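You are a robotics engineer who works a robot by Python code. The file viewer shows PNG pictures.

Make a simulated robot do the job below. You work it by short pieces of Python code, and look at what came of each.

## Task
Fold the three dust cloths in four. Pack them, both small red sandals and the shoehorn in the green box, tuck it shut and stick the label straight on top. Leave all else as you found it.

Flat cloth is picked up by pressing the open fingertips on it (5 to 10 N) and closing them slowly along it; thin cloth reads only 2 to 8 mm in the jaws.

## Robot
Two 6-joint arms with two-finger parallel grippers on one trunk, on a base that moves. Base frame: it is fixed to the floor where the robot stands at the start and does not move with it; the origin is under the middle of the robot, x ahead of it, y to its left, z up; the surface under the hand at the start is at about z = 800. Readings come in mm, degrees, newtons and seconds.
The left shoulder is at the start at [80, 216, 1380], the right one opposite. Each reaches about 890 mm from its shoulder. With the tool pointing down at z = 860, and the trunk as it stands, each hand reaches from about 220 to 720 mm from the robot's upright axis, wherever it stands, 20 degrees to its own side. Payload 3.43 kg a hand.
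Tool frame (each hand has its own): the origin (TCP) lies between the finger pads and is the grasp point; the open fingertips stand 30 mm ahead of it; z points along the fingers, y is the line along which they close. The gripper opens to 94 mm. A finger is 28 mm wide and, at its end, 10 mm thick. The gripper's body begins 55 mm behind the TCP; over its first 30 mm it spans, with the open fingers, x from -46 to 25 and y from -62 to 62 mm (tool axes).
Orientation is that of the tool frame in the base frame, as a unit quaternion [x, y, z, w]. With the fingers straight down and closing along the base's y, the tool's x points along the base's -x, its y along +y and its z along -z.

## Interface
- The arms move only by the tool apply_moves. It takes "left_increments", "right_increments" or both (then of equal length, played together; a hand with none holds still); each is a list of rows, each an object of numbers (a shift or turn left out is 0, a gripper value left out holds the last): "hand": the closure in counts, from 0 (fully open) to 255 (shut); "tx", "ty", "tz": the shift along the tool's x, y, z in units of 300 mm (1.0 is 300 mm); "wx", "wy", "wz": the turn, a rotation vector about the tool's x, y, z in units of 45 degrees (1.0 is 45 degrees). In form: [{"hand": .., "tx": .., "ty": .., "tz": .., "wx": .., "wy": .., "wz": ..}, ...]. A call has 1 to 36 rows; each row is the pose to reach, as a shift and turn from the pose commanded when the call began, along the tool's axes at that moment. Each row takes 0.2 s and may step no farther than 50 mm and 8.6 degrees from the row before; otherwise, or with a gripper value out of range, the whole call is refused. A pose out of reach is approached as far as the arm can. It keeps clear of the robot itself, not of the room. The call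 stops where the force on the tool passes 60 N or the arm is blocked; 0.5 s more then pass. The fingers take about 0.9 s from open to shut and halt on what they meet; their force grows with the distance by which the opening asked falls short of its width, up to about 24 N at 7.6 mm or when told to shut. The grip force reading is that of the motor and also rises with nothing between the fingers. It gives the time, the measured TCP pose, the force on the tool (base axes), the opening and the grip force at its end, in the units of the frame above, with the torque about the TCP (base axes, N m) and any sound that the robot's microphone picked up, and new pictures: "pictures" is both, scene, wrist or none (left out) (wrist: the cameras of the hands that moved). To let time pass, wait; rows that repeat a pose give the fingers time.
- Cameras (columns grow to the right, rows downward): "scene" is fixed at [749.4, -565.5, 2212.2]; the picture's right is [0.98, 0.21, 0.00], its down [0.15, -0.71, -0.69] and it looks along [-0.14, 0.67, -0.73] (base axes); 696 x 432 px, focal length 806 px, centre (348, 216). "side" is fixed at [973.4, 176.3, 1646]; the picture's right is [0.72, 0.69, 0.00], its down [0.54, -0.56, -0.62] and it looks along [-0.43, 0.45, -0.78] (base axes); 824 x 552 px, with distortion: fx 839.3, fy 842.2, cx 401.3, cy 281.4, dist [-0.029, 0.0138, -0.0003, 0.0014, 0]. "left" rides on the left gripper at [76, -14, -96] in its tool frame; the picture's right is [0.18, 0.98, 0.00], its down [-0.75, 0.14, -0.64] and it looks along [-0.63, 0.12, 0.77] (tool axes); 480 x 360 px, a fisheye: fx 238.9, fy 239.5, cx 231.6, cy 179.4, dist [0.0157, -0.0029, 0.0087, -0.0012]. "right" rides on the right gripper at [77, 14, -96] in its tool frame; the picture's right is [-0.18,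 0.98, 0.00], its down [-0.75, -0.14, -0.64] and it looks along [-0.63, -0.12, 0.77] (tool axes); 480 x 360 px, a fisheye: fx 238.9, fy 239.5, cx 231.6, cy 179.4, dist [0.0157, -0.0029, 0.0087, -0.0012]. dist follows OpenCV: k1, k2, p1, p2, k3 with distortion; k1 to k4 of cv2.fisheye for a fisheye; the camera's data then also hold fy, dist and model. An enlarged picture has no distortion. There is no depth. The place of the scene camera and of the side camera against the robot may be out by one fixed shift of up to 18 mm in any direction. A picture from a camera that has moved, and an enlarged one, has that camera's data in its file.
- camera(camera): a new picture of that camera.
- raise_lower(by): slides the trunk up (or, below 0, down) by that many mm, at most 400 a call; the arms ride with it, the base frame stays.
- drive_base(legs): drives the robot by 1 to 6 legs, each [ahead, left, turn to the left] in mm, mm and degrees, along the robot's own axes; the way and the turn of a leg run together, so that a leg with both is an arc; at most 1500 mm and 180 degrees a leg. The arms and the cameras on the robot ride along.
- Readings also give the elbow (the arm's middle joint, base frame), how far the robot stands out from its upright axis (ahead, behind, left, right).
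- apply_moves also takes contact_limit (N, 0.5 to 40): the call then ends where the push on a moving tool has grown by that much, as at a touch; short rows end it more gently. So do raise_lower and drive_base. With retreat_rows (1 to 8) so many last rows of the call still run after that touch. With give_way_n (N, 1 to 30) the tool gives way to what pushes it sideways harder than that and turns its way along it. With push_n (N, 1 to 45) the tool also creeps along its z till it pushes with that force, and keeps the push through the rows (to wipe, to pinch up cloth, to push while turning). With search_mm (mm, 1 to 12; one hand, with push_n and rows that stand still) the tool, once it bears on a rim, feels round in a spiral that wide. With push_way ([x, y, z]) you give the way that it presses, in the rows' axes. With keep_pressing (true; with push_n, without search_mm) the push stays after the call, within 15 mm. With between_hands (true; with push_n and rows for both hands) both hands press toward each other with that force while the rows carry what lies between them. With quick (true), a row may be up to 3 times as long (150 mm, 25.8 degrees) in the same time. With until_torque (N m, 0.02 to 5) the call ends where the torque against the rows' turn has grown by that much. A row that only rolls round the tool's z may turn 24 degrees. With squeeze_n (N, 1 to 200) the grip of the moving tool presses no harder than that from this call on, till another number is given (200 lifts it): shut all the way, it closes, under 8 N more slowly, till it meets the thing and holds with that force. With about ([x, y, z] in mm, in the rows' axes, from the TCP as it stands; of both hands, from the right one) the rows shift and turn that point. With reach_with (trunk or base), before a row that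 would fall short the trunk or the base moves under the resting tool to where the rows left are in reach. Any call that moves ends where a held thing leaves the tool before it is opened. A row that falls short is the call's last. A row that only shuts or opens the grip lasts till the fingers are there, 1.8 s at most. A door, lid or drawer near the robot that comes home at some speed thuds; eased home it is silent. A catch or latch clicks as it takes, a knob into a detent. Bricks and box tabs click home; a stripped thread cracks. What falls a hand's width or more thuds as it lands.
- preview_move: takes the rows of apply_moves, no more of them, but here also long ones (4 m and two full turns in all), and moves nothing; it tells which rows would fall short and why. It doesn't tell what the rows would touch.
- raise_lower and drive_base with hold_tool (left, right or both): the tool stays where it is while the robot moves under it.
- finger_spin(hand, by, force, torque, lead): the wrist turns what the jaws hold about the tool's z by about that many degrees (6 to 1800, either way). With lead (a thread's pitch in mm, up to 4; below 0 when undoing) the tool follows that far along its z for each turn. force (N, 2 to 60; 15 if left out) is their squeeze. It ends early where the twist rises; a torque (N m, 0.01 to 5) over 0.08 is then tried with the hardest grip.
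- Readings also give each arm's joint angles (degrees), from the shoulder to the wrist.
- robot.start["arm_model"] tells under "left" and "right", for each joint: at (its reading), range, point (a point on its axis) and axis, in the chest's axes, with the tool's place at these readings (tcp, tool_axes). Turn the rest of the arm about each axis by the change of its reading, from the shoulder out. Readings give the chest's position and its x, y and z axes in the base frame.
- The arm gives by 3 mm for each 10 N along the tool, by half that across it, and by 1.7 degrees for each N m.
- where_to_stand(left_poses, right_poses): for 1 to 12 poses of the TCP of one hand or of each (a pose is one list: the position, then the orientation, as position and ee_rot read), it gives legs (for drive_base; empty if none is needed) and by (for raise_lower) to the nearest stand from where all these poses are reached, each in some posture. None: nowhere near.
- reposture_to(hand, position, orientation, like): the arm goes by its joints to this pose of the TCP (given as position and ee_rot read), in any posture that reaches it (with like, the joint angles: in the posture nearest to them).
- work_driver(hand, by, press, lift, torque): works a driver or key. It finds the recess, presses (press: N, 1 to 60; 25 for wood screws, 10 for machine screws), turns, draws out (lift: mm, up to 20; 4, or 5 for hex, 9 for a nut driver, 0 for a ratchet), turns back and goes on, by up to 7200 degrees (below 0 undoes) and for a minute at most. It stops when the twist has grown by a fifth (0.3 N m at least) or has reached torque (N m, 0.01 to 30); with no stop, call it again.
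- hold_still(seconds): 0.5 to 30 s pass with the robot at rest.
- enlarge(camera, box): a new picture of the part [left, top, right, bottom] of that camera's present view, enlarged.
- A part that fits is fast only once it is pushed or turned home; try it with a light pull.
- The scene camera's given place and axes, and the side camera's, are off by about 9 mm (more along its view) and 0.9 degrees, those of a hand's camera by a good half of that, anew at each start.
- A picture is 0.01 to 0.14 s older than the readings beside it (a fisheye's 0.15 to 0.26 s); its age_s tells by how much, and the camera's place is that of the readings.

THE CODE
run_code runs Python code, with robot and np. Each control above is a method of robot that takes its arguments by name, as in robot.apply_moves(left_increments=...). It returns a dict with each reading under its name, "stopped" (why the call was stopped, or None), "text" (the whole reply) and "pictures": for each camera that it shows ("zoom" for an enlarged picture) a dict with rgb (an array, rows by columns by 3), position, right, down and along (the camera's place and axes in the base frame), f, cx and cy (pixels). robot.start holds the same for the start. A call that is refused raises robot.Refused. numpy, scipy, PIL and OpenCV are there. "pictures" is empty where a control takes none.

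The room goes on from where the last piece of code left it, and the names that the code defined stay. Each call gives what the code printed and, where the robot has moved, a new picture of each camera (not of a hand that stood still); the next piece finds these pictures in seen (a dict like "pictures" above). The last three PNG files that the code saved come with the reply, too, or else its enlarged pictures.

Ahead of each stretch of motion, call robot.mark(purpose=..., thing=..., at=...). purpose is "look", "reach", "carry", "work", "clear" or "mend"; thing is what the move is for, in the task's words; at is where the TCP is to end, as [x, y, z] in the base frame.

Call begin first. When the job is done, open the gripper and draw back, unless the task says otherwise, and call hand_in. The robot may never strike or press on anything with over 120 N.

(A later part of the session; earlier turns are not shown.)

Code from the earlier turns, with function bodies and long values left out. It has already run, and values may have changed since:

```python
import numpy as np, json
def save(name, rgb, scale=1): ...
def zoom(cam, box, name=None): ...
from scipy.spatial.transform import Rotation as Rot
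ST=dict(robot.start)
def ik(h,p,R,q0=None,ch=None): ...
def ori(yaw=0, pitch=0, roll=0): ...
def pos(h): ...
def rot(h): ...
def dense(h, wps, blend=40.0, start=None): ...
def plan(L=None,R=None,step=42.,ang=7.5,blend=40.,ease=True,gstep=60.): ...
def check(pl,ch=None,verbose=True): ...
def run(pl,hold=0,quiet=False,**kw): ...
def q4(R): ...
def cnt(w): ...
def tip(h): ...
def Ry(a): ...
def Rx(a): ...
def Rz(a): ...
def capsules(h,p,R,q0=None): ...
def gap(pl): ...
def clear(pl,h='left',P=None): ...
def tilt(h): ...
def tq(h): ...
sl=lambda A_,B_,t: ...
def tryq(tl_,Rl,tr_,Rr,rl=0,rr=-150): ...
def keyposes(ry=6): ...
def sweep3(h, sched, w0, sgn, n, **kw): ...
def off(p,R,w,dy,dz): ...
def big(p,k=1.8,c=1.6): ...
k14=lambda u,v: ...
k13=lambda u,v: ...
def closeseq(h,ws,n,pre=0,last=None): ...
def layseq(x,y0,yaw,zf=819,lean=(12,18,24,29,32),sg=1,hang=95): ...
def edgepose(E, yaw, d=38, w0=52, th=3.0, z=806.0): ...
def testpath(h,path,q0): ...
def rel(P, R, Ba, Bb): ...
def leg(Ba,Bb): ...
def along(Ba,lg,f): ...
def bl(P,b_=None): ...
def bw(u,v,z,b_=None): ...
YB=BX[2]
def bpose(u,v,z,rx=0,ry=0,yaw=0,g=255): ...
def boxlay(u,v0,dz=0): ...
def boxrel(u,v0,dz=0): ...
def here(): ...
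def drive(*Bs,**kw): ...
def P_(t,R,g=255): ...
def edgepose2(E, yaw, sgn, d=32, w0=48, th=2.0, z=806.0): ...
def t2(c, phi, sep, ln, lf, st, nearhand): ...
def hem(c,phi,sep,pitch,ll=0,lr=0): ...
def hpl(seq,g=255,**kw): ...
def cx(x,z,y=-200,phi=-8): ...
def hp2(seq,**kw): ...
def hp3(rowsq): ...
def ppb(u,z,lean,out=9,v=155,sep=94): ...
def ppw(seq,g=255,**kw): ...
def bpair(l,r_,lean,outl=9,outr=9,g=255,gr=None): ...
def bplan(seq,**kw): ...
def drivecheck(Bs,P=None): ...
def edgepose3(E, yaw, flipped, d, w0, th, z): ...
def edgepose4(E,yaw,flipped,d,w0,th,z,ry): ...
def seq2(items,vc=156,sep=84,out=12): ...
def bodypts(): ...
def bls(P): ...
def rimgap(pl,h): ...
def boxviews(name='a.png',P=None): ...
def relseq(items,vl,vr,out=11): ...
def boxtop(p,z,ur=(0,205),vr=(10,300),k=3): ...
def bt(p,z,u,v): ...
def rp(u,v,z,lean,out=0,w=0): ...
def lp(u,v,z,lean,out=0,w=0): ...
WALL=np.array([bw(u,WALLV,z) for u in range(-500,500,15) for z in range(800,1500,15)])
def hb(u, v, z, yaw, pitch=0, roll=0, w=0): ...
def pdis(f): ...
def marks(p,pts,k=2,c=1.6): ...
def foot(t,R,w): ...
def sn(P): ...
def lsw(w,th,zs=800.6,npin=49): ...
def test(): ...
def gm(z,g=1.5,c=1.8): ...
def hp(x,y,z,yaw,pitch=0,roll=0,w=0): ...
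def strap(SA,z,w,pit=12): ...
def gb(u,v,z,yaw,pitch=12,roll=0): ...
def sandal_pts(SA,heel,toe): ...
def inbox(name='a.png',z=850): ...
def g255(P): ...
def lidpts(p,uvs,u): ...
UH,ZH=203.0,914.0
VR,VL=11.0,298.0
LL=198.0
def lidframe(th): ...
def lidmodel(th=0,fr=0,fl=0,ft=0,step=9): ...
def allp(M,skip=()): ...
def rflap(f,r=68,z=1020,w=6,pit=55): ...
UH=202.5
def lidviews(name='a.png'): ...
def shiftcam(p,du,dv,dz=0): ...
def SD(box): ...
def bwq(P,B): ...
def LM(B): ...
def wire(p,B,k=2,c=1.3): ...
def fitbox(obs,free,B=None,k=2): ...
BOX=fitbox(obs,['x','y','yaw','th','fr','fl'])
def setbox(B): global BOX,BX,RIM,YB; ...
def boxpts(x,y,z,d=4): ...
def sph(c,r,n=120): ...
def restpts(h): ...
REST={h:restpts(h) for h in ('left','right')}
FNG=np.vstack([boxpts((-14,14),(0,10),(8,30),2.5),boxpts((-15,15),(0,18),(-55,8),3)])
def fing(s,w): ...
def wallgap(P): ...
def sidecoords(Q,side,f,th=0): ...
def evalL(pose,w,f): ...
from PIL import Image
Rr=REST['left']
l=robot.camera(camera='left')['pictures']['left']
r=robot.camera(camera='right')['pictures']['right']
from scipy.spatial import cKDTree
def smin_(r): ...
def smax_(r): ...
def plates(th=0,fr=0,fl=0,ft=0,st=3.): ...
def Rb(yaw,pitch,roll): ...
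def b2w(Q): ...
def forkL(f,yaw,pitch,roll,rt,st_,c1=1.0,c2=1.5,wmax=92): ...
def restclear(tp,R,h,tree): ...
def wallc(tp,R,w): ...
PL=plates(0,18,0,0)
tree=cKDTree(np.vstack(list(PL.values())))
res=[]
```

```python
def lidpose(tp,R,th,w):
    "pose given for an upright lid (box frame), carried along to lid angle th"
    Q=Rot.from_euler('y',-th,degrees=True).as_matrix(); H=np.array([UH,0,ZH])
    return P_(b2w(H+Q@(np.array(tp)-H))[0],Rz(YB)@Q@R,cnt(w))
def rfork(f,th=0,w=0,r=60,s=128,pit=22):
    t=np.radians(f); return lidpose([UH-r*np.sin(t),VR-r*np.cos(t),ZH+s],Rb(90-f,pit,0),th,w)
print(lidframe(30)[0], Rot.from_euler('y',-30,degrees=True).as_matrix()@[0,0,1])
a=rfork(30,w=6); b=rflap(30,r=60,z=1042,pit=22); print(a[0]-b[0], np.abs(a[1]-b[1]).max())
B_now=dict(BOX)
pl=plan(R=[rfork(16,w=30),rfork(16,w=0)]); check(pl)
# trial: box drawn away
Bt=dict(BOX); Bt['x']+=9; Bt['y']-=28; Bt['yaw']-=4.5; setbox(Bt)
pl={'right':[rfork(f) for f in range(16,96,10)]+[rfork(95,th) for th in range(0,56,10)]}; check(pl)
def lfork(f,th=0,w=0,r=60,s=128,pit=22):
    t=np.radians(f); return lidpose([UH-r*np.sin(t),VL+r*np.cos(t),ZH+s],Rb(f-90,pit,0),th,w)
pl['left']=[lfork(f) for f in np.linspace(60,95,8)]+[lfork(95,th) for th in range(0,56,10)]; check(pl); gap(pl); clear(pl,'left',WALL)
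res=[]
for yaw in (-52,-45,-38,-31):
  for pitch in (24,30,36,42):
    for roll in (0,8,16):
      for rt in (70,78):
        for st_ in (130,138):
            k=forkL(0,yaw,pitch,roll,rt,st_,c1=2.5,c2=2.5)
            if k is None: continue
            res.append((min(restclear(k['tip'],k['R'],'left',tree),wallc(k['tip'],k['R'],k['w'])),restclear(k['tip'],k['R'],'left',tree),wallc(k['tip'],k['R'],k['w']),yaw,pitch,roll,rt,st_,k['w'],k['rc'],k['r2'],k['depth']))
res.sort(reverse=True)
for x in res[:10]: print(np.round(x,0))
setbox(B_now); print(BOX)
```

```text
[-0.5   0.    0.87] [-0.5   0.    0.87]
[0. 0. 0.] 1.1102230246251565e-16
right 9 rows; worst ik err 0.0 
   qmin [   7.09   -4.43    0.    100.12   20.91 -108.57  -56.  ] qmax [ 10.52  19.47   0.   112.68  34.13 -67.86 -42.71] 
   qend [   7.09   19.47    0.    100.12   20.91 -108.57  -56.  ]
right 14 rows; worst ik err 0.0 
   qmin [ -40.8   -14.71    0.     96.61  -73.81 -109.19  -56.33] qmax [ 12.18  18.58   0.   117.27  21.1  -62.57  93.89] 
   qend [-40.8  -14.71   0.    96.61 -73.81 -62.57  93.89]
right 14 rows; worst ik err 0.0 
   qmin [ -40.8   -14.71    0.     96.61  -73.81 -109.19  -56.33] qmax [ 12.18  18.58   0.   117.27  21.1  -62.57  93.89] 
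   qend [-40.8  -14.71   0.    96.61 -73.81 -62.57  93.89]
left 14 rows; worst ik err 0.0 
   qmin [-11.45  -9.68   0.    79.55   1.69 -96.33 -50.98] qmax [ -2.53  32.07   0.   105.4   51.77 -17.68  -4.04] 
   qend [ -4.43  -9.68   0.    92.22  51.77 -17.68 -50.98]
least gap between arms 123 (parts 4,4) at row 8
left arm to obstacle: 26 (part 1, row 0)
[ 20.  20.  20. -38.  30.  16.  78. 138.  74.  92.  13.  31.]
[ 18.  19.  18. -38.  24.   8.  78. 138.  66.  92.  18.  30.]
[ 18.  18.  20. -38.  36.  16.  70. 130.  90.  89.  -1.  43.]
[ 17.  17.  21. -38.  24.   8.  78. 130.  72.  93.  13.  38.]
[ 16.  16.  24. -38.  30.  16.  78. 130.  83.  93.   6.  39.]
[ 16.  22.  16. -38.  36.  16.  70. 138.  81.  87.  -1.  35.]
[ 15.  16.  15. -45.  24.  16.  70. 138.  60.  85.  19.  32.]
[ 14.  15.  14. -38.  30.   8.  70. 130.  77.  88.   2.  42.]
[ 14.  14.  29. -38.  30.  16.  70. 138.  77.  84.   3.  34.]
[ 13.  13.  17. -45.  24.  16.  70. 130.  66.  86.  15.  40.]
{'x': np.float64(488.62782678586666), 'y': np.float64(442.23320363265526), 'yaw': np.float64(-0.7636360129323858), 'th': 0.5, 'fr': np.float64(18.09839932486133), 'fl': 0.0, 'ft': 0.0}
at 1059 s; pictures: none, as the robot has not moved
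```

```python
def w2b(P): return (np.atleast_2d(P)-np.array([BOX['x'],BOX['y'],0]))@Rz(YB)
def restrows(pl,h,tree): return np.round([tree.query(w2b(p+REST[h]@R.T))[0].min()-1.5 for p,R,g in pl[h]])
pl=plan(R=[rfork(16,w=24),rfork(16,w=0)]); print(restrows(pl,'right',tree)); assert check(pl,verbose=False) and restrows(pl,'right',tree).min()>10
robot.mark(purpose='reach',thing='right side flap of the green box',at=[float(x) for x in pl['right'][-1][0]])
r=run(pl,hold=2)
p=pos('right'); R=rot('right')
tgt=p+Rz(YB)@np.array([3,-50.,0])
print(ST['right_opening'] if 'right_opening' in ST else [k for k in ST])
```

```text
[26. 24. 24. 27. 31. 38. 41. 41.]
t=1061.7 stopped=None
  left [575.5, 764.9, 1147.7] F [-1.3, 1.1, 0.7] open 40.5 grip 0.1
  right [670.3, 382.9, 1070.5] F [-0.1, 0.8, -0.4] open 6.6 grip 24.4
6.6
at 1062 s; pictures: scene, right, side
```

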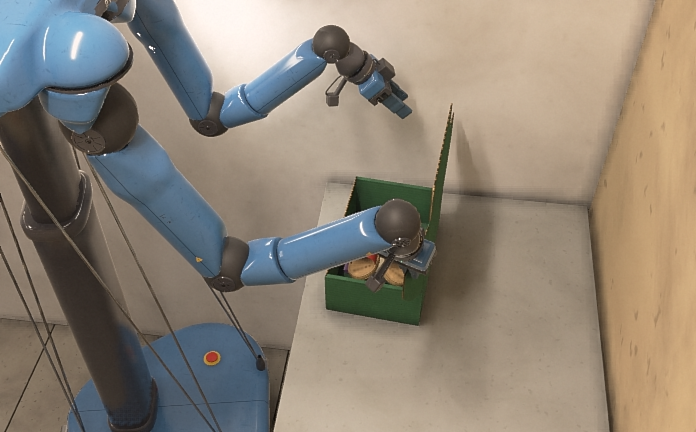

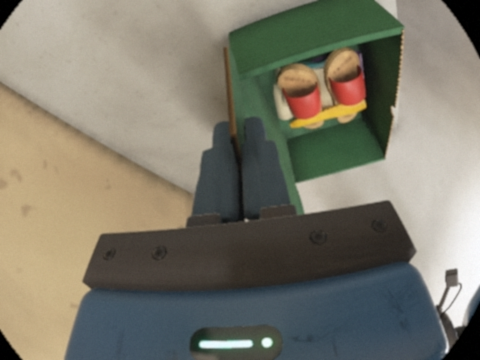

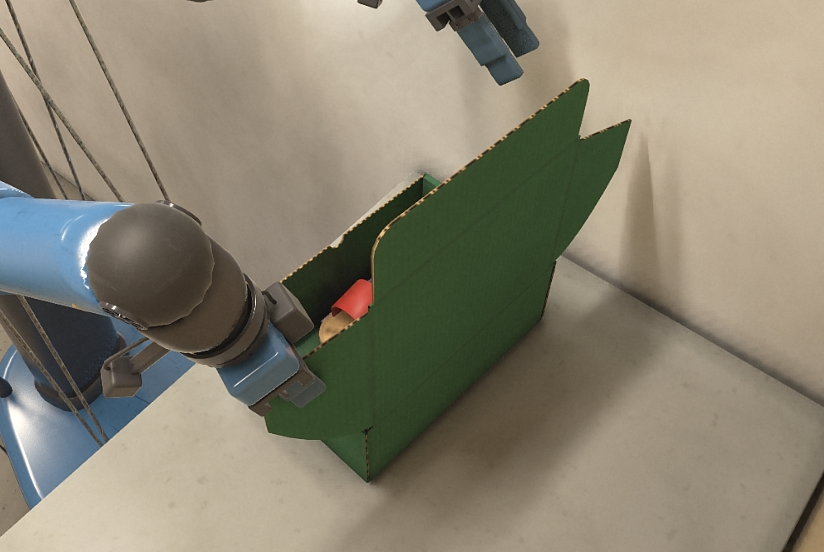

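```python
pl=plan(R=[(tgt,R,255)],step=11)
robot.mark(purpose='work',thing='green box, drawn clear of the wall by its flap',at=[float(x) for x in tgt])
r=run(pl)
p=SD([150,50,640,510]); save(wire(p,BOX),'w.png') if False else None
pdis(wire); pdis(fitbox); pdis(SD); pdis(LM) if callable(LM) else print(LM)
```

```text
t=1063.2 stopped=None
  left [575.3, 764.9, 1147.7] F [-1.3, 1.1, 0.7] open 40.5 grip 0.1
  right [672.3, 332.6, 1070.5] F [0.2, 1.6, 2.2] open 6.6 grip 23.3
wire (p, B, k=2, c=1.3)
np .ascontiguousarray cv2 .resize con p 'rgb' binary_subscr c call2 None k, k cv2 .INTER_CUBIC ('fx', 'fy', 'interpolation') call5 call1 =>im;
 LM B call1 =>m;
 EDG get_iter for_iter:to L5 =>e;
 zip e None -1 binary_slice e 1 None binary_slice call2 get_iter for_iter:to L4 unpack_sequence:2 =>a_, b_;
 min m p build_tuple:2 <code object <genexpr> at 0x7f2268b25370, file "code510", line 25> make_function set_function_attribute:closure a_, b_ build_tuple:2 get_iter call0 call1 20 compare_op:bool(<) pop_jump_if_false:to L3 jump_backward:to L2 cv2 .line im tuple <code object <genexpr> at 0x7f226869c830, file "code510", line 26> make_function proj p m a_ binary_subscr call2 k <*> get_iter call0 call1 tuple <code object <genexpr> at 0x7f226869c730, file "code510", line 26> make_function proj p m b_ binary_subscr call2 k <*> get_iter call0 call1 (255, 0, 255) 1 cv2 .LINE_AA call6 pop_top jump_backward:to L2 end_for pop_top jump_backward:to L1 end_for pop_top im return_value

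fitbox (obs, free, B=None, k=2)
dict B pop_jump_if_not_none:to L1 BOX jump_forward:to L2 B call1 =>B;
 B free k obs build_tuple:4 <code object res at 0x7f2268b08990, file "code510", line 30> make_function set_function_attribute:closure =>res;
 least_squares res free get_iter f swap:2 build_list:0 swap:2 get_iter for_iter:to L4 =>f;
 B f binary_subscr list_append:2 jump_backward:to L3 end_for pop_top swap:2 =>f;
 call2 =>s;
 B .update zip free s .x call2 call1 pop_top print B .items call0 get_iter k_ v swap:3 build_map:0 swap:2 get_iter for_iter:to L6 unpack_sequence:2 =>k_, v;
 k_ round float v call1 1 call2 map_add:2 jump_backward:to L5 end_for pop_top swap:3 =>v;
 =>k_;
 'res px' np .round np .hypot s .fun .reshape -1 2 call2 .T call0 1 call2 call3 pop_top B return_value swap:2 pop_top swap:2 =>f;
 reraise:0 swap:2 pop_top swap:3 =>v;
 =>k_;
 reraise:0

SD (box)
shiftcam Dd zoom 'side' box call2 call1 2.8 -5.2 call3 return_value

LM (B)
lidframe B 'th' binary_subscr call1 unpack_sequence:2 =>a, n;
 np .array build_list:0 (202.5, 0, 914.0) list_extend:1 call1 =>H;
 np .array build_list:0 (0, 1.0, 0) list_extend:1 call1 =>V;
 build_map:0 =>o;
 o .update (202.5, -1.4, 800) (202.5, 309, 800) (-1, -1.4, 800) (-1, 309, 800) (202.5, -0.5, 913) (202.5, 308.5, 913) (-0.5, -0.5, 913) (-0.5, 308.5, 913) ('brb', 'blb', 'frb', 'flb', 'brt', 'blt', 'frt', 'flt') call8 pop_top 'R' B 'fr' binary_subscr 11.2 -1 build_tuple:4 'L' B 'fl' binary_subscr 298.0 1 build_tuple:4 build_tuple:2 get_iter for_iter:to L4 unpack_sequence:4 =>nm, f;
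 =>v0, sg;
 sg, V <*> np .cos np .radians f call1 call1 <*> n np .sin np .radians f call1 call1 <*> <+> =>d;
 dict (0, 0) (32, 8) (62, 28) (103, 83) (103, 152) (2, 187) ('h', 'a', 'b', 'low', 'top', 'root') call6 .items call0 get_iter for_iter:to L3 unpack_sequence:2 =>k;
 unpack_sequence:2 =>r, s;
 H, V v0 <*> <+> a, s <*> <+> d, r <*> <+> o, nm k <+> store_subscr jump_backward:to L2 end_for pop_top H, V v0 <*> <+> a 197 <*> <+> o, nm 'c' <+> store_subscr jump_backward:to L1 end_for pop_top a np .cos np .radians B 'ft' binary_subscr call1 call1 <*> n np .sin np .radians B 'ft' binary_subscr call1 call1 <*> <+> =>d;
 dict (0, 13.5) (58, 15.5) (76, 33) (76, 274) (58, 291.5) (0, 293) ('TR0', 'TR1', 'TR2', 'TL2', 'TL1', 'TL0') call6 .items call0 get_iter for_iter:to L6 unpack_sequence:2 =>k;
 unpack_sequence:2 =>r, v;
 H, a 197 <*> <+> d, r <*> <+> V, v <*> <+> o, k store_subscr jump_backward:to L5 end_for pop_top o .items call0 get_iter k v swap:3 build_map:0 swap:2 get_iter for_iter:to L8 unpack_sequence:2 =>k, v;
 k bwq v, B call2 map_add:2 jump_backward:to L7 end_for pop_top swap:3 =>v;
 =>k;
 return_value swap:2 pop_top swap:3 =>v;
 =>k;
 reraise:0
at 1063 s; pictures: scene, right, side, 2410_zoom.png
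```

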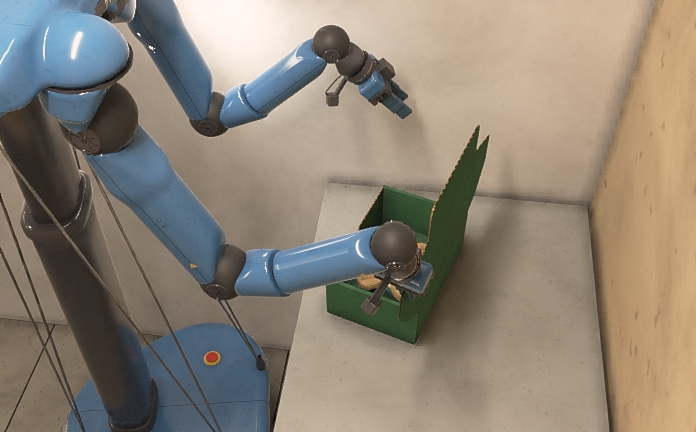

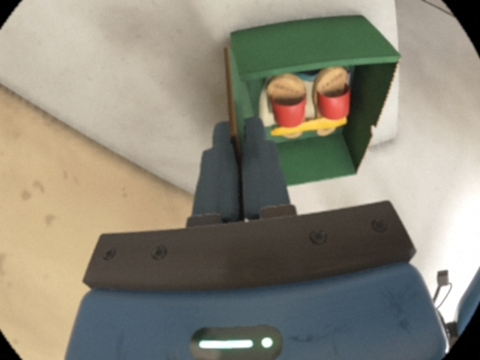

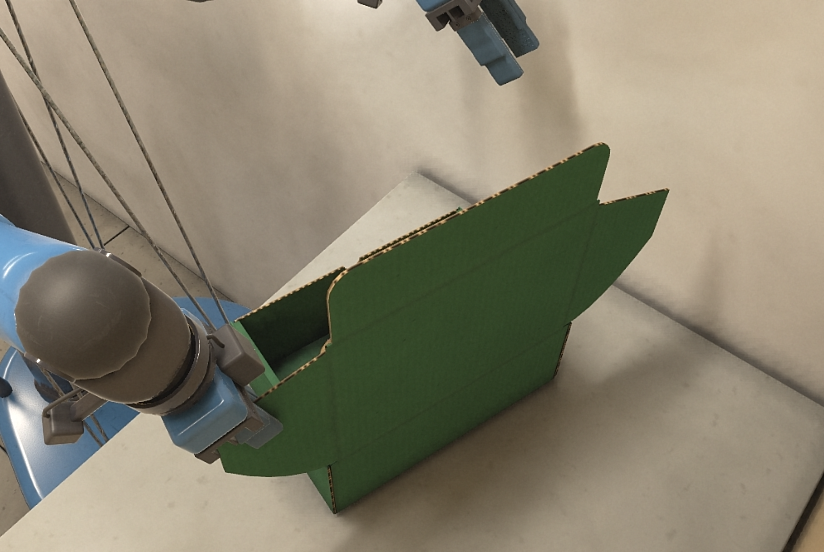

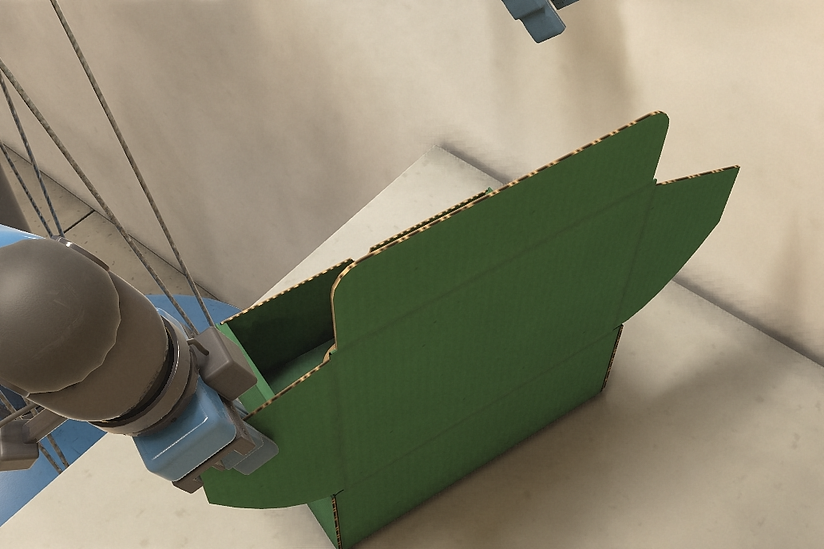

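```python
p=SD([190,120,700,530]); print(p['rgb'].shape)
Bt=dict(BOX); 
def repose(B,pivot_uv,dyaw,shift):
    B=dict(B); pv=np.array([B['x'],B['y'],0])+Rz(B['yaw'])@np.array([*pivot_uv,0]); B['yaw']+=dyaw
    o=pv+np.array([*shift,0])-Rz(B['yaw'])@np.array([*pivot_uv,0]); B['x'],B['y']=o[0],o[1]; return B
Bt=repose(BOX,(202.5,11),-10,(2.3,-50)); Bt['fr']=6
Image.fromarray(wire(p,Bt)).save('w.png')
```

```text
(549, 824, 3)
at 1063 s; pictures: w.png
```

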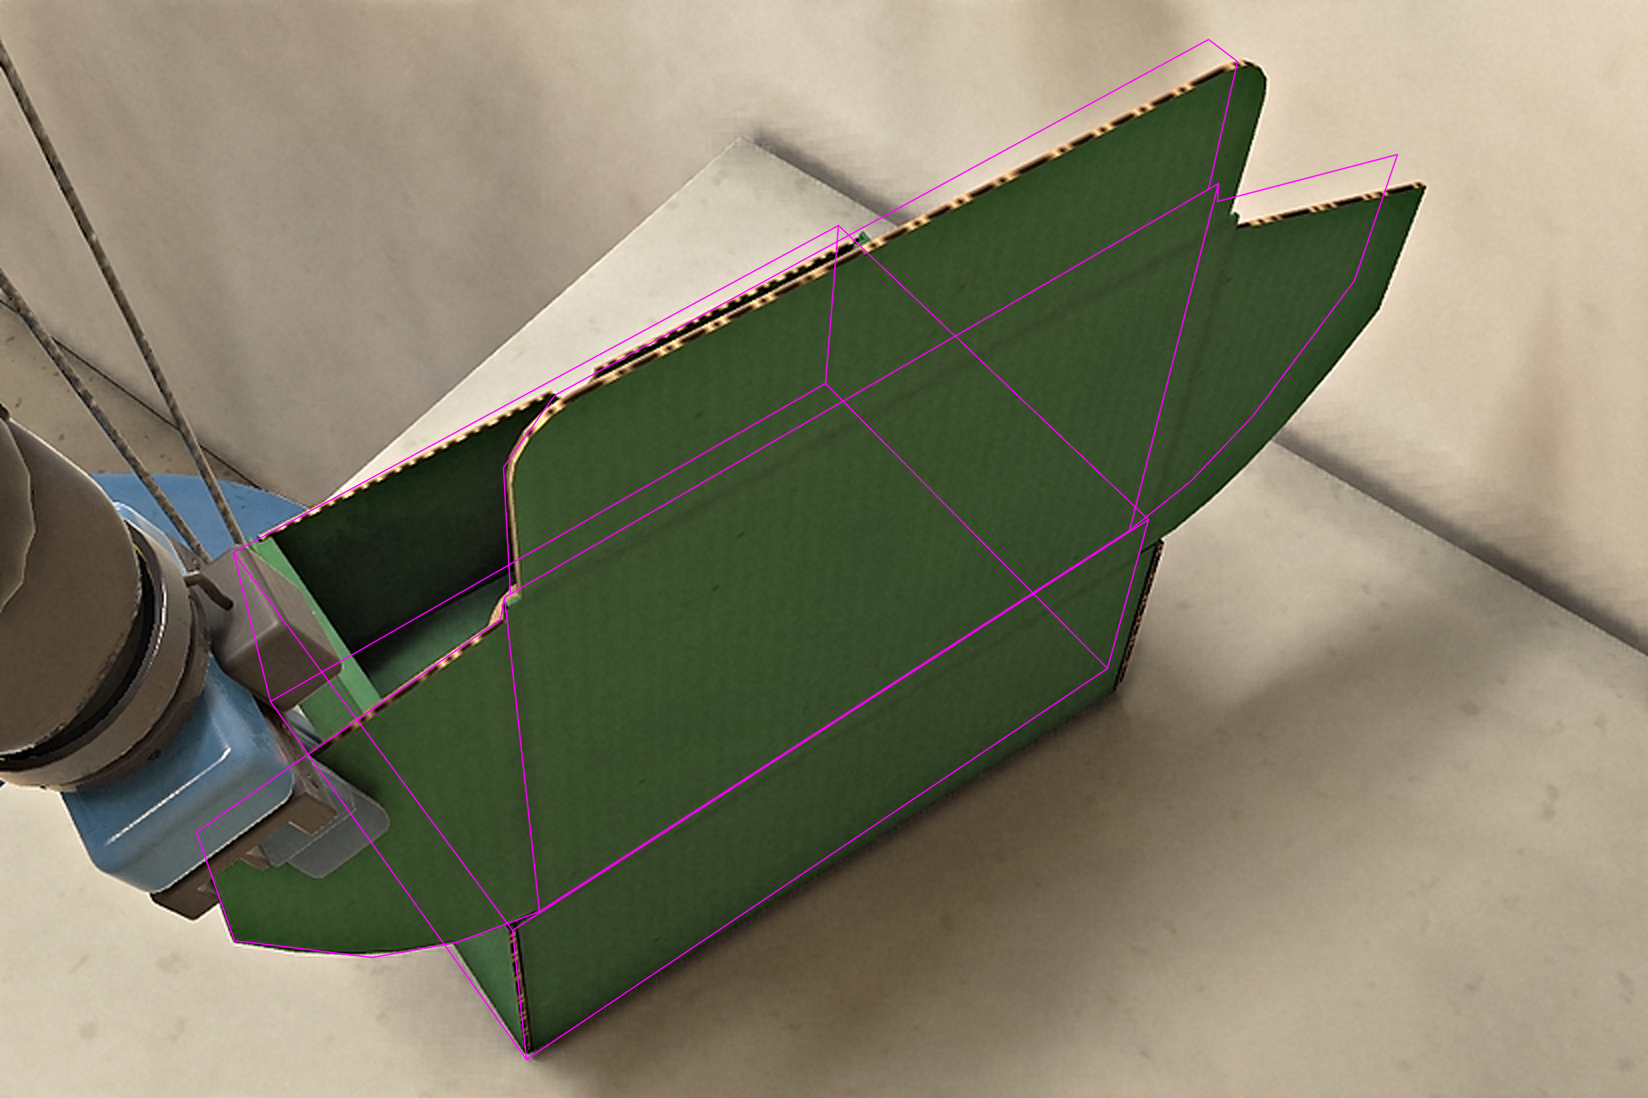

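```python
obs=[(p,'brb',(529,1055)),(p,'blb',(1117,690)),(p,'blt',(1162,542)),(p,'brt',(516,928)),(p,'Ltop',(1424,187)),(p,'Llow',(1379,309)),(p,'Lroot',(1238,226)),(p,'Rlow',(233,941)),(p,'flt',(864,236)),(p,'TR0',(517,590))]
B3=fitbox(obs,['x','y','yaw','th','fr','fl'],Bt)
setbox(B3); print(BOX, bw(101,154,800))
print('right tip in box',bl(tip('right')))
Rr_=Rz(-YB)@rot('right'); print(np.round(Rr_,3))
Image.fromarray(wire(p,B3)).save('w.png')
PL=plates(0,18,0,0); tree=cKDTree(np.vstack(list(PL.values())))
res=[]
for yaw in (-52,-45,-38,-31):
  for pitch in (24,30,36):
    for roll in (0,8,16,24):
      for rt in (70,78):
        for st_ in (130,138):
            k=forkL(0,yaw,pitch,roll,rt,st_,c1=2.5,c2=2.5)
            if k is None: continue
            res.append((min(restclear(k['tip'],k['R'],'left',tree),wallc(k['tip'],k['R'],k['w'])),restclear(k['tip'],k['R'],'left',tree),wallc(k['tip'],k['R'],k['w']),yaw,pitch,roll,rt,st_,k['w'],k['rc'],k['r2'],k['depth']))
res.sort(reverse=True)
for x in res[:12]: print(np.round(x,0))
```

```text
{'x': 493.6, 'y': 434.4, 'yaw': -12.9, 'th': 0.3, 'fr': 4.0, 'fl': -0.7, 'ft': 0.0} res px [3.2 3.4 2.6 3.2 4.  2.2 2.  0.  1.4 4.4]
{'x': np.float64(493.56844979220125), 'y': np.float64(434.4391787841102), 'yaw': np.float64(-12.879262490002871), 'th': np.float64(0.301466201032051), 'fr': np.float64(4.034243204000587), 'fl': np.float64(-0.6902851602412017), 'ft': 0.0} [626.35 562.05 800.  ]
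right tip in box [ 197.65  -48.26 1042.67]
[[-0.06 -1.    0.02]
 [-0.93  0.07  0.37]
 [-0.37  0.   -0.93]]
[ 22.  25.  22. -38.  36.  24.  78. 138.  87.  92.   6.  32.]
[ 20.  20.  22. -38.  30.  16.  78. 138.  74.  92.  13.  31.]
[ 19.  19.  22. -38.  24.   8.  78. 138.  66.  92.  18.  30.]
[ 19.  19.  32. -38.  36.  24.  70. 138.  91.  85.  -1.  34.]
[ 18.  18.  21. -38.  36.  16.  70. 130.  90.  89.  -1.  43.]
[ 17.  17.  30. -38.  30.  24.  78. 138.  84.  90.   8.  31.]
[ 17.  20.  17. -45.  24.  24.  78. 138.  66.  90.  25.  29.]
[ 17.  22.  17. -45.  30.  24.  70. 138.  71.  86.  14.  33.]
[ 17.  17.  24. -38.  24.   8.  78. 130.  72.  93.  13.  38.]
[ 17.  22.  17. -38.  36.  16.  70. 138.  81.  87.  -1.  35.]
[ 16.  16.  21. -45.  30.  24.  70. 130.  80.  86.   8.  41.]
[ 16.  16.  19. -45.  24.  16.  70. 138.  60.  85.  19.  32.]
at 1063 s; pictures: w.png
```

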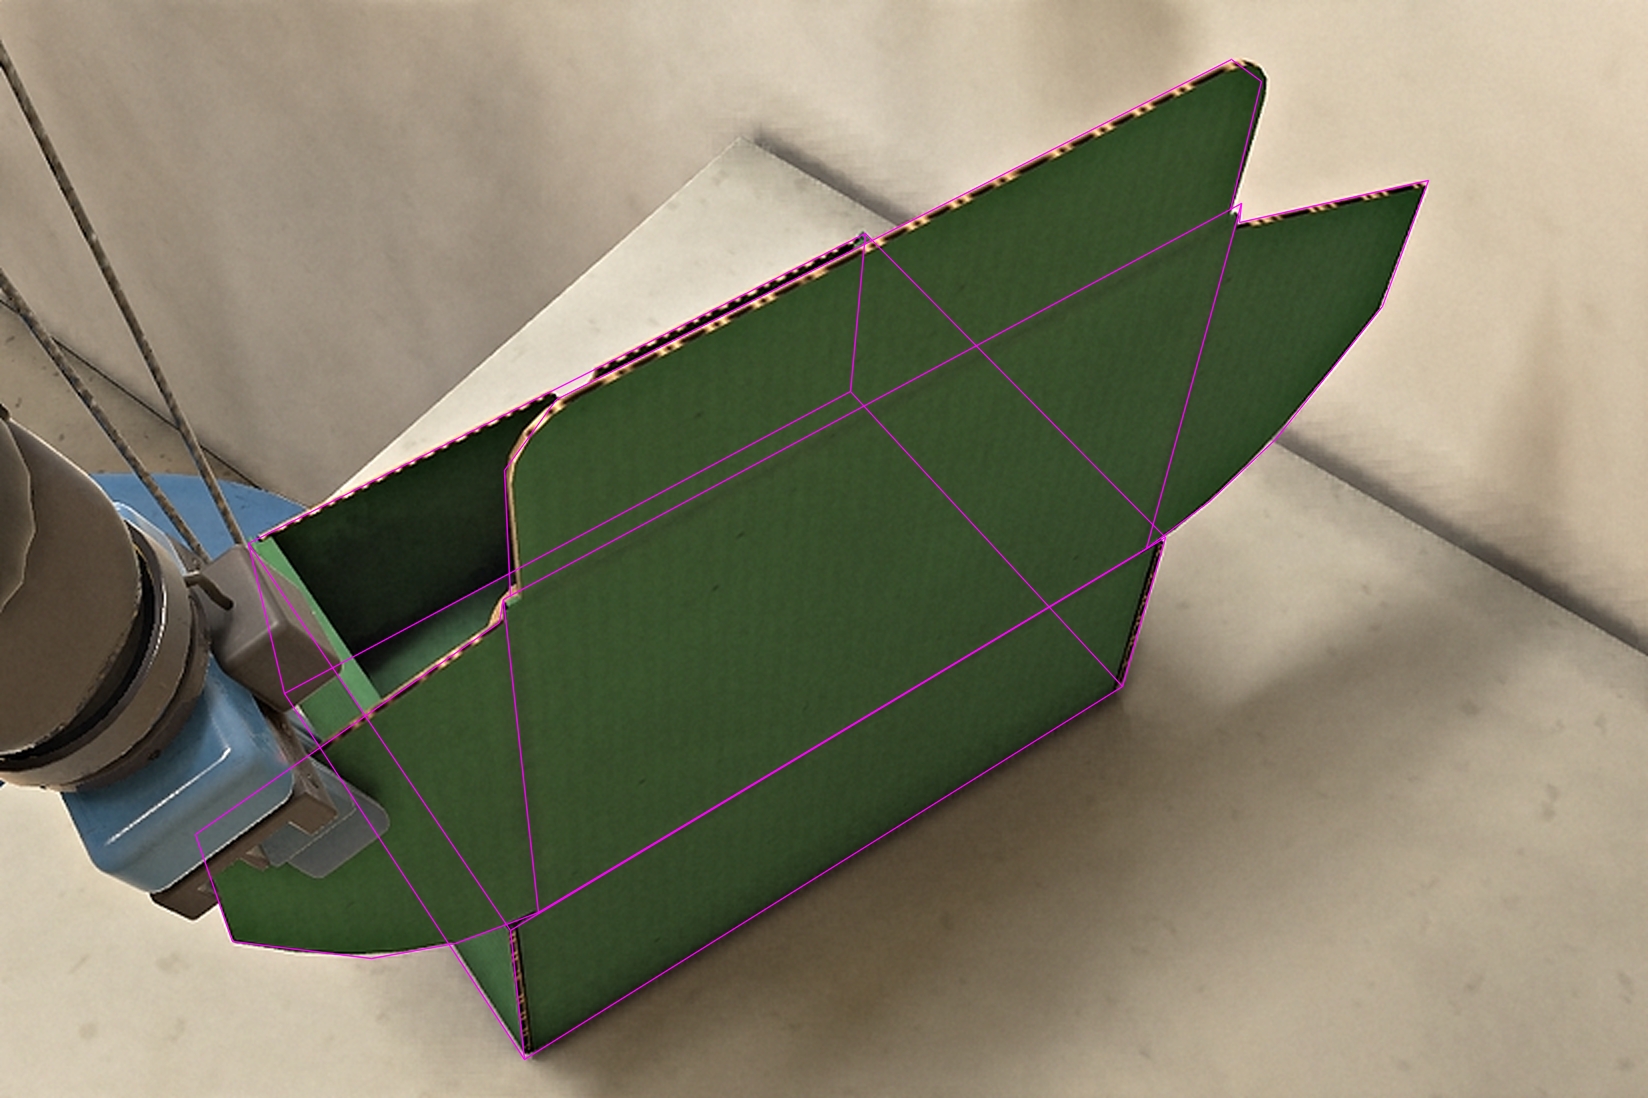

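```python
z=zoom('right',[180,40,300,220]); Image.fromarray(z['rgb']).save('z.png')
KF=[0,30,60,95]
def lpar(f): 
    return [np.interp(f,KF,v) for v in ([-38,-12,0,5],[32,28,24,22],[20,10,3,0],[76,70,63,60],[136,132,129,128])]
for f in (0,8,15,22,30,40,50,60,70,80,88,95):
    k=forkL(f,*lpar(f),c1=0.5,c2=1.5)
    tr=cKDTree(np.vstack(list(plates(0,f,f,0).values())))
    print(f,np.round(k['tip']),k['w'],'rc %.0f r2 %.0f depth %.0f'%(k['rc'],k['r2'],k['depth']),'lid %.0f wall %.0f'%(restclear(k['tip'],k['R'],'left',tr),wallc(k['tip'],k['R'],k['w'])))
```

```text
0 [ 214.  345. 1037.] 78.0 rc 90 r2 9 depth 34 lid 20 wall 25
8 [ 207.  346. 1038.] 74.0 rc 89 r2 10 depth 36 lid 19 wall 36
15 [ 200.  346. 1039.] 70.0 rc 89 r2 12 depth 37 lid 19 wall 46
22 [ 194.  345. 1040.] 66.0 rc 88 r2 14 depth 38 lid 18 wall 53
30 [ 186.  343. 1041.] 62.0 rc 88 r2 16 depth 40 lid 18 wall 57
40 [ 175.  342. 1042.] 50.0 rc 88 r2 25 depth 41 lid 24 wall 56
50 [ 165.  337. 1042.] 41.0 rc 89 r2 31 depth 42 lid 28 wall 60
60 [ 157.  329. 1042.] 32.0 rc 88 r2 36 depth 43 lid 31 wall 65
70 [ 149.  320. 1042.] 24.0 rc 89 r2 41 depth 44 lid 36 wall 71
80 [ 144.  310. 1042.] 16.0 rc 90 r2 45 depth 44 lid 39 wall 80
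88 [ 142.  300. 1042.] 10.0 rc 90 r2 47 depth 44 lid 40 wall 88
95 [ 143.  292. 1042.] 6.0 rc 59 r2 67 depth 44 lid 38 wall 97
at 1063 s; pictures: z.png
```

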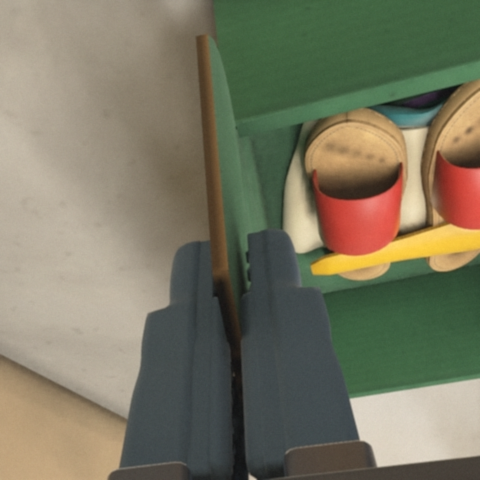

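```python
B3=dict(BOX)
k=forkL(0,*lpar(0),c1=5,c2=5); print(k['w'],k['tip'])
ax=k['R'][:,2]
Lw=[lidpose(k['tip']-ax*75,k['R'],0,k['w']),lidpose(k['tip'],k['R'],0,k['w'])]
plA=plan(L=Lw,step=36); check(plA)
print('lid',restrows(plA,'left',tree))
def fingrows(pl,h,tree): 
    out=[]
    for p,R,g in pl[h]:
        w=np.interp(g,[0,255],[94,0]); out.append(min(tree.query(w2b(p+fing(s,w)@R.T))[0].min()-1.5 for s in (1,-1)))
    return np.round(out)
print('fing',fingrows(plA,'left',tree))
print('wall',np.round([wallgap(p+REST['left']@R.T) for p,R,g in plA['left']])); clear(plA,'left',WALL)
print([cnt(w) for w in (0,6,40,94)])
# the fold
pv0=bw(202.5,11,0)[:2]; print(pv0)
def foldrow(x):
    "x 0..1"
    f=95*x; e=np.clip(x/0.7,0,1); e=e*e*(3-2*e)
    B=repose(B3,(202.5,11),12.0*e,(-3*e,12*e)); setbox(B)
    k=forkL(f,*lpar(f),c1=0.5,c2=3.0)
    L=lidpose(k['tip'],k['R'],0,max(k['w'],8)); R=rfork(4+91*x,r=59.5,s=128.6)
    return L,R,B
xs=np.linspace(0,1,20); rows=[foldrow(x) for x in xs]; Bend=rows[-1][2]
plF={'left':[r_[0] for r_ in rows],'right':[r_[1] for r_ in rows]}
low={'left':[lfork(95,th,w=8) for th in np.arange(5,51,5)],'right':[rfork(95,th,r=59.5,s=128.6) for th in np.arange(5,51,5)]}
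setbox(B3)
allpl={h:plF[h]+low[h] for h in plF}; check(allpl); gap(allpl); clear(allpl,'left',WALL)
print(np.round(plF['right'][0][0]-pos('right'),1), np.degrees(Rot.from_matrix(plF['right'][0][1].T@rot('right')).magnitude()))
for h in plF: print(h,'steps',np.round([np.linalg.norm(a[0]-b[0]) for a,b in zip(plF[h],plF[h][1:])]),np.round([np.degrees(Rot.from_matrix(a[1].T@b[1]).magnitude()) for a,b in zip(plF[h],plF[h][1:])],1))
print(Bend)
```

```text
92.0 [ 214.58  339.94 1034.27]
left 13 rows; worst ik err 0.0 
   qmin [ -5.26  11.15   0.    62.06  -4.34 -89.09 -70.28] qmax [ -1.34  38.06   0.   120.09  21.03 -69.25   3.13] 
   qend [ -4.1   38.06   0.    62.06  21.03 -69.25 -70.28]
lid [163. 153. 144. 136. 125. 113. 101.  88.  75.  63.  45.  26.  17.]
fing [150. 135. 122. 109.  98.  87.  74.  58.  43.  30.   7.   3.   3.]
wall [29. 34. 33. 32. 30. 28. 27. 23. 19. 13. 16. 26. 30.]
left arm to obstacle: 14 (part 6, row 9)
[255.0, 238.72340425531917, 146.48936170212767, 0.0]
[693.43 400.03]
left 30 rows; worst ik err 0.0 
   qmin [-11.95 -15.11   0.    62.17  -0.15 -96.71 -70.61] qmax [ -3.68  38.19   0.   111.53  33.26 -11.94   0.36] 
   qend [ -7.72 -15.11   0.    96.95  33.26 -11.94 -30.8 ]
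right 30 rows; worst ik err 0.0 
   qmin [ -40.32  -18.72    0.     99.79  -74.14 -110.86  -61.26] qmax [ 13.49  19.13   0.   120.22  22.26 -57.75  93.14] 
   qend [-40.32 -18.61   0.    99.79 -74.14 -57.75  93.14]
least gap between arms 121 (parts 4,4) at row 19
left arm to obstacle: 27 (part 6, row 0)
[ 0.6 -0.3 -0.1] 0.1570327551966073
left steps [ 5.  8.  9. 11. 12. 12. 13. 13. 12. 11. 10.  8.  7.  6.  6.  6.  6.  6.  6.] [5.1 5.4 5.6 5.8 6.  6.  3.7 3.7 3.6 3.4 3.2 3.  1.2 0.9 0.9 0.9 0.9 0.9 0.9]
right steps [6. 6. 5. 5. 5. 5. 5. 5. 6. 6. 6. 6. 6. 6. 6. 6. 6. 6. 6.] [4.6 4.3 4.  3.7 3.6 3.5 3.4 3.5 3.5 3.7 3.9 4.2 4.5 4.8 4.8 4.8 4.8 4.8 4.8]
{'x': np.float64(487.7808558117663), 'y': np.float64(404.13448051971613), 'yaw': np.float64(-0.8792624900028709), 'th': np.float64(0.301466201032051), 'fr': np.float64(4.034243204000587), 'fl': np.float64(-0.6902851602412017), 'ft': 0.0}
at 1063 s; pictures: none, as the robot has not moved
```

```python
k=forkL(0,*lpar(0),c1=4,c2=4.5); print(k['w'],k['tip'])
Lw=[lidpose(k['tip']+[-42,-6,52],k['R'],0,k['w']),lidpose(k['tip']+[-4,-2,34],k['R'],0,k['w']),lidpose(k['tip'],k['R'],0,k['w'])]
plA=plan(L=Lw,step=22,blend=20); ok=check(plA)
a_=restrows(plA,'left',tree); b_=fingrows(plA,'left',tree); c_=np.round([wallgap(p+REST['left']@R.T) for p,R,g in plA['left']])
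print(a_,b_,c_,sep='\n'); d_=clear(plA,'left',WALL)
if ok and a_.min()>14 and b_.min()>=2 and c_.min()>20 and d_>18:
    robot.mark(purpose='reach',thing='left side flap of the green box',at=[float(x) for x in plA['left'][-1][0]])
    r=run(plA)
    p=SD([440,20,824,330]); Image.fromarray(wire(p,BOX)).save('w.png')
```

```text
90.0 [ 214.16  340.68 1034.61]
left 14 rows; worst ik err 0.0 
   qmin [ -5.36  11.11   0.    62.14  -4.36 -89.01 -70.34] qmax [ -2.59  38.05   0.   120.05  21.07 -69.34   3.12] 
   qend [ -4.02  38.05   0.    62.14  21.07 -69.34 -70.34]
[162. 152. 143. 134. 122. 109.  95.  80.  64.  49.  34.  22.  18.  17.]
[149. 134. 120. 107.  95.  84.  66.  47.  31.  18.   8.  13.   6.   3.]
[30. 36. 36. 36. 36. 35. 35. 32. 30. 23. 26. 29. 30. 29.]
left arm to obstacle: 24 (part 6, row 9)
t=1066.6 stopped=None
  left [761.0, 726.4, 1058.6] F [0.4, 1.4, 1.4] open 89.7 grip 0.0
  right [672.4, 332.6, 1070.5] F [0.2, 0.0, 1.3] open 6.6 grip 24.1
at 1067 s; pictures: scene, left, side, w.png
```

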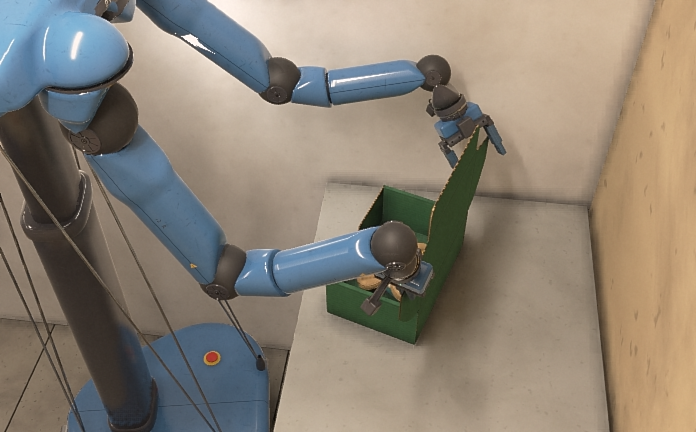

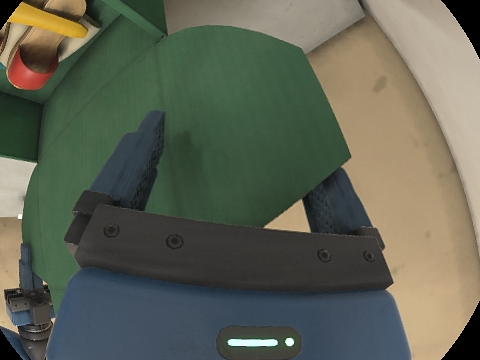

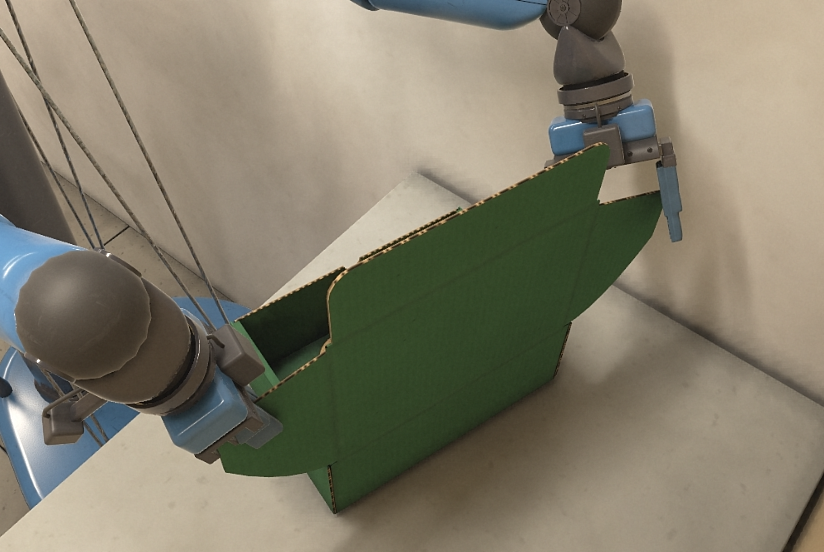

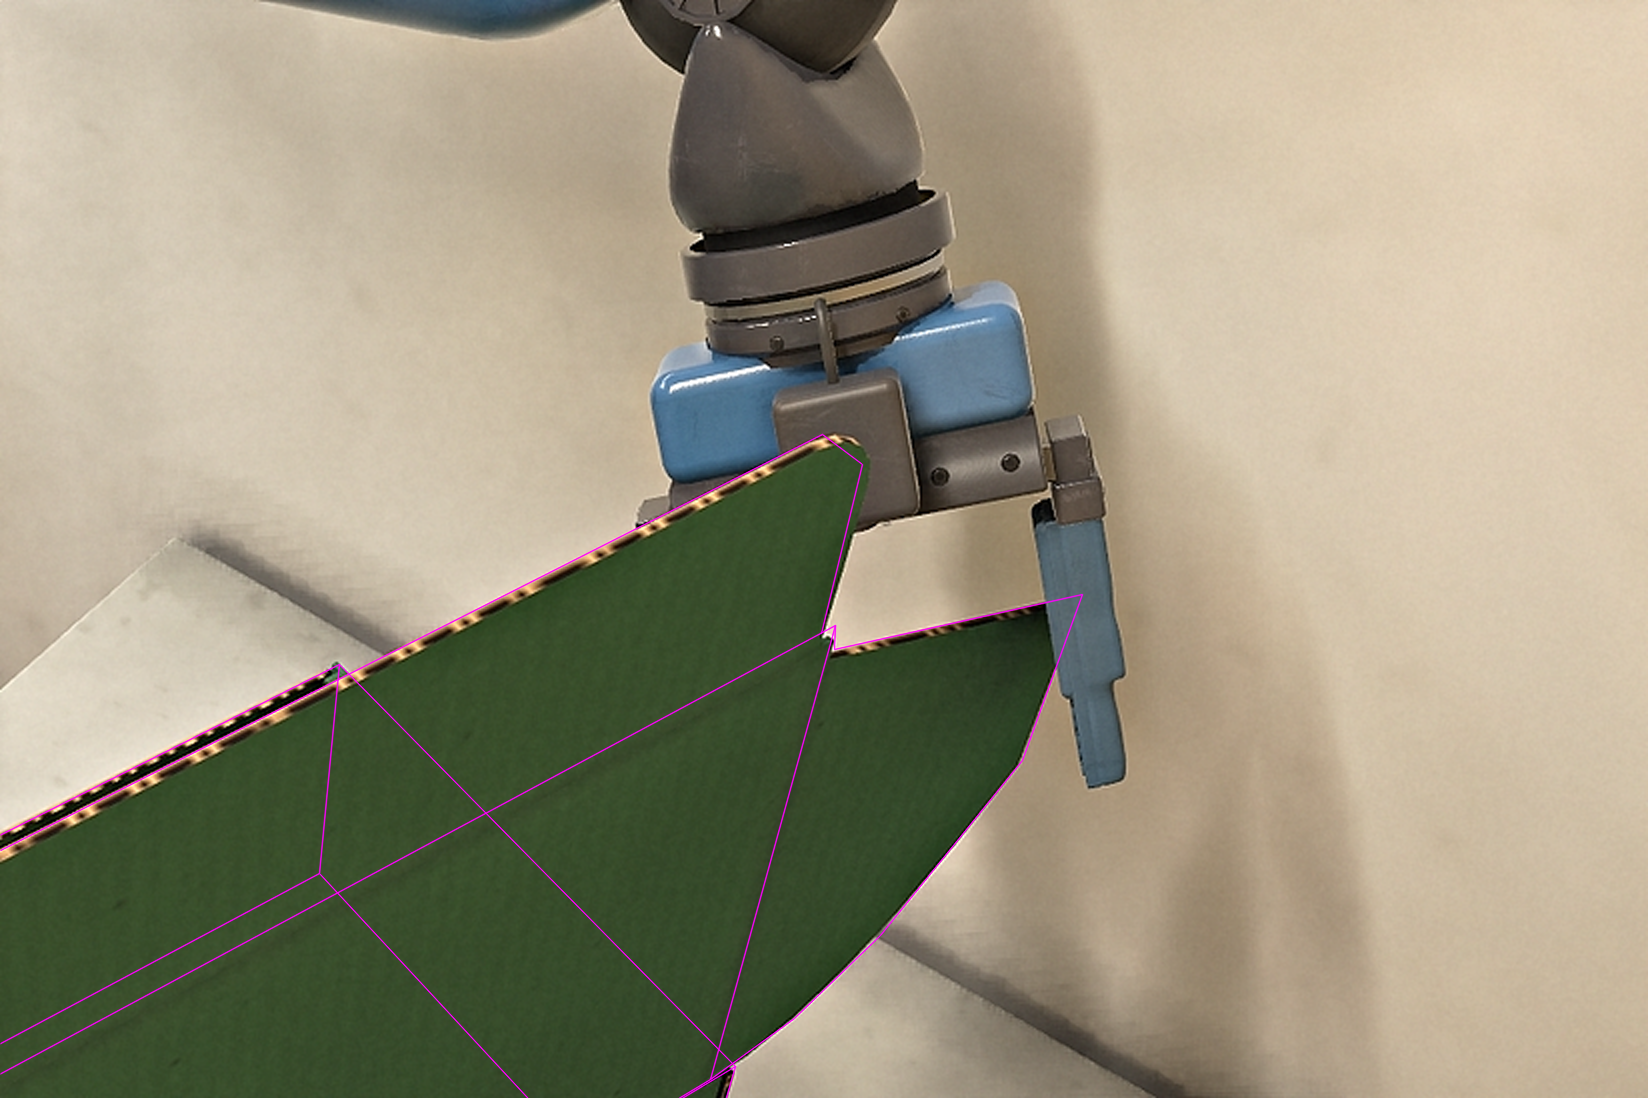

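```python
part={h:plF[h][:9] for h in plF}
robot.mark(purpose='work',thing='side flaps of the green box, folded in',at=[float(x) for x in plF['left'][-1][0]])
r=run(part)
Bm=dict(rows[8][2]); Bm['fl']=95*xs[8]; Bm['fr']=4+91*xs[8]
p=SD([190,50,700,530]); Image.fromarray(wire(p,Bm)).save('w.png')
```

```text
t=1069.0 stopped=None
  left [680.4, 738.4, 1068.2] F [1.7, -0.2, 2.8] open 51.9 grip 1.9
  right [639.9, 359.9, 1069.7] F [0.3, -0.2, 0.1] open 6.6 grip 24.0
at 1069 s; pictures: scene, right, left, side, w.png
```

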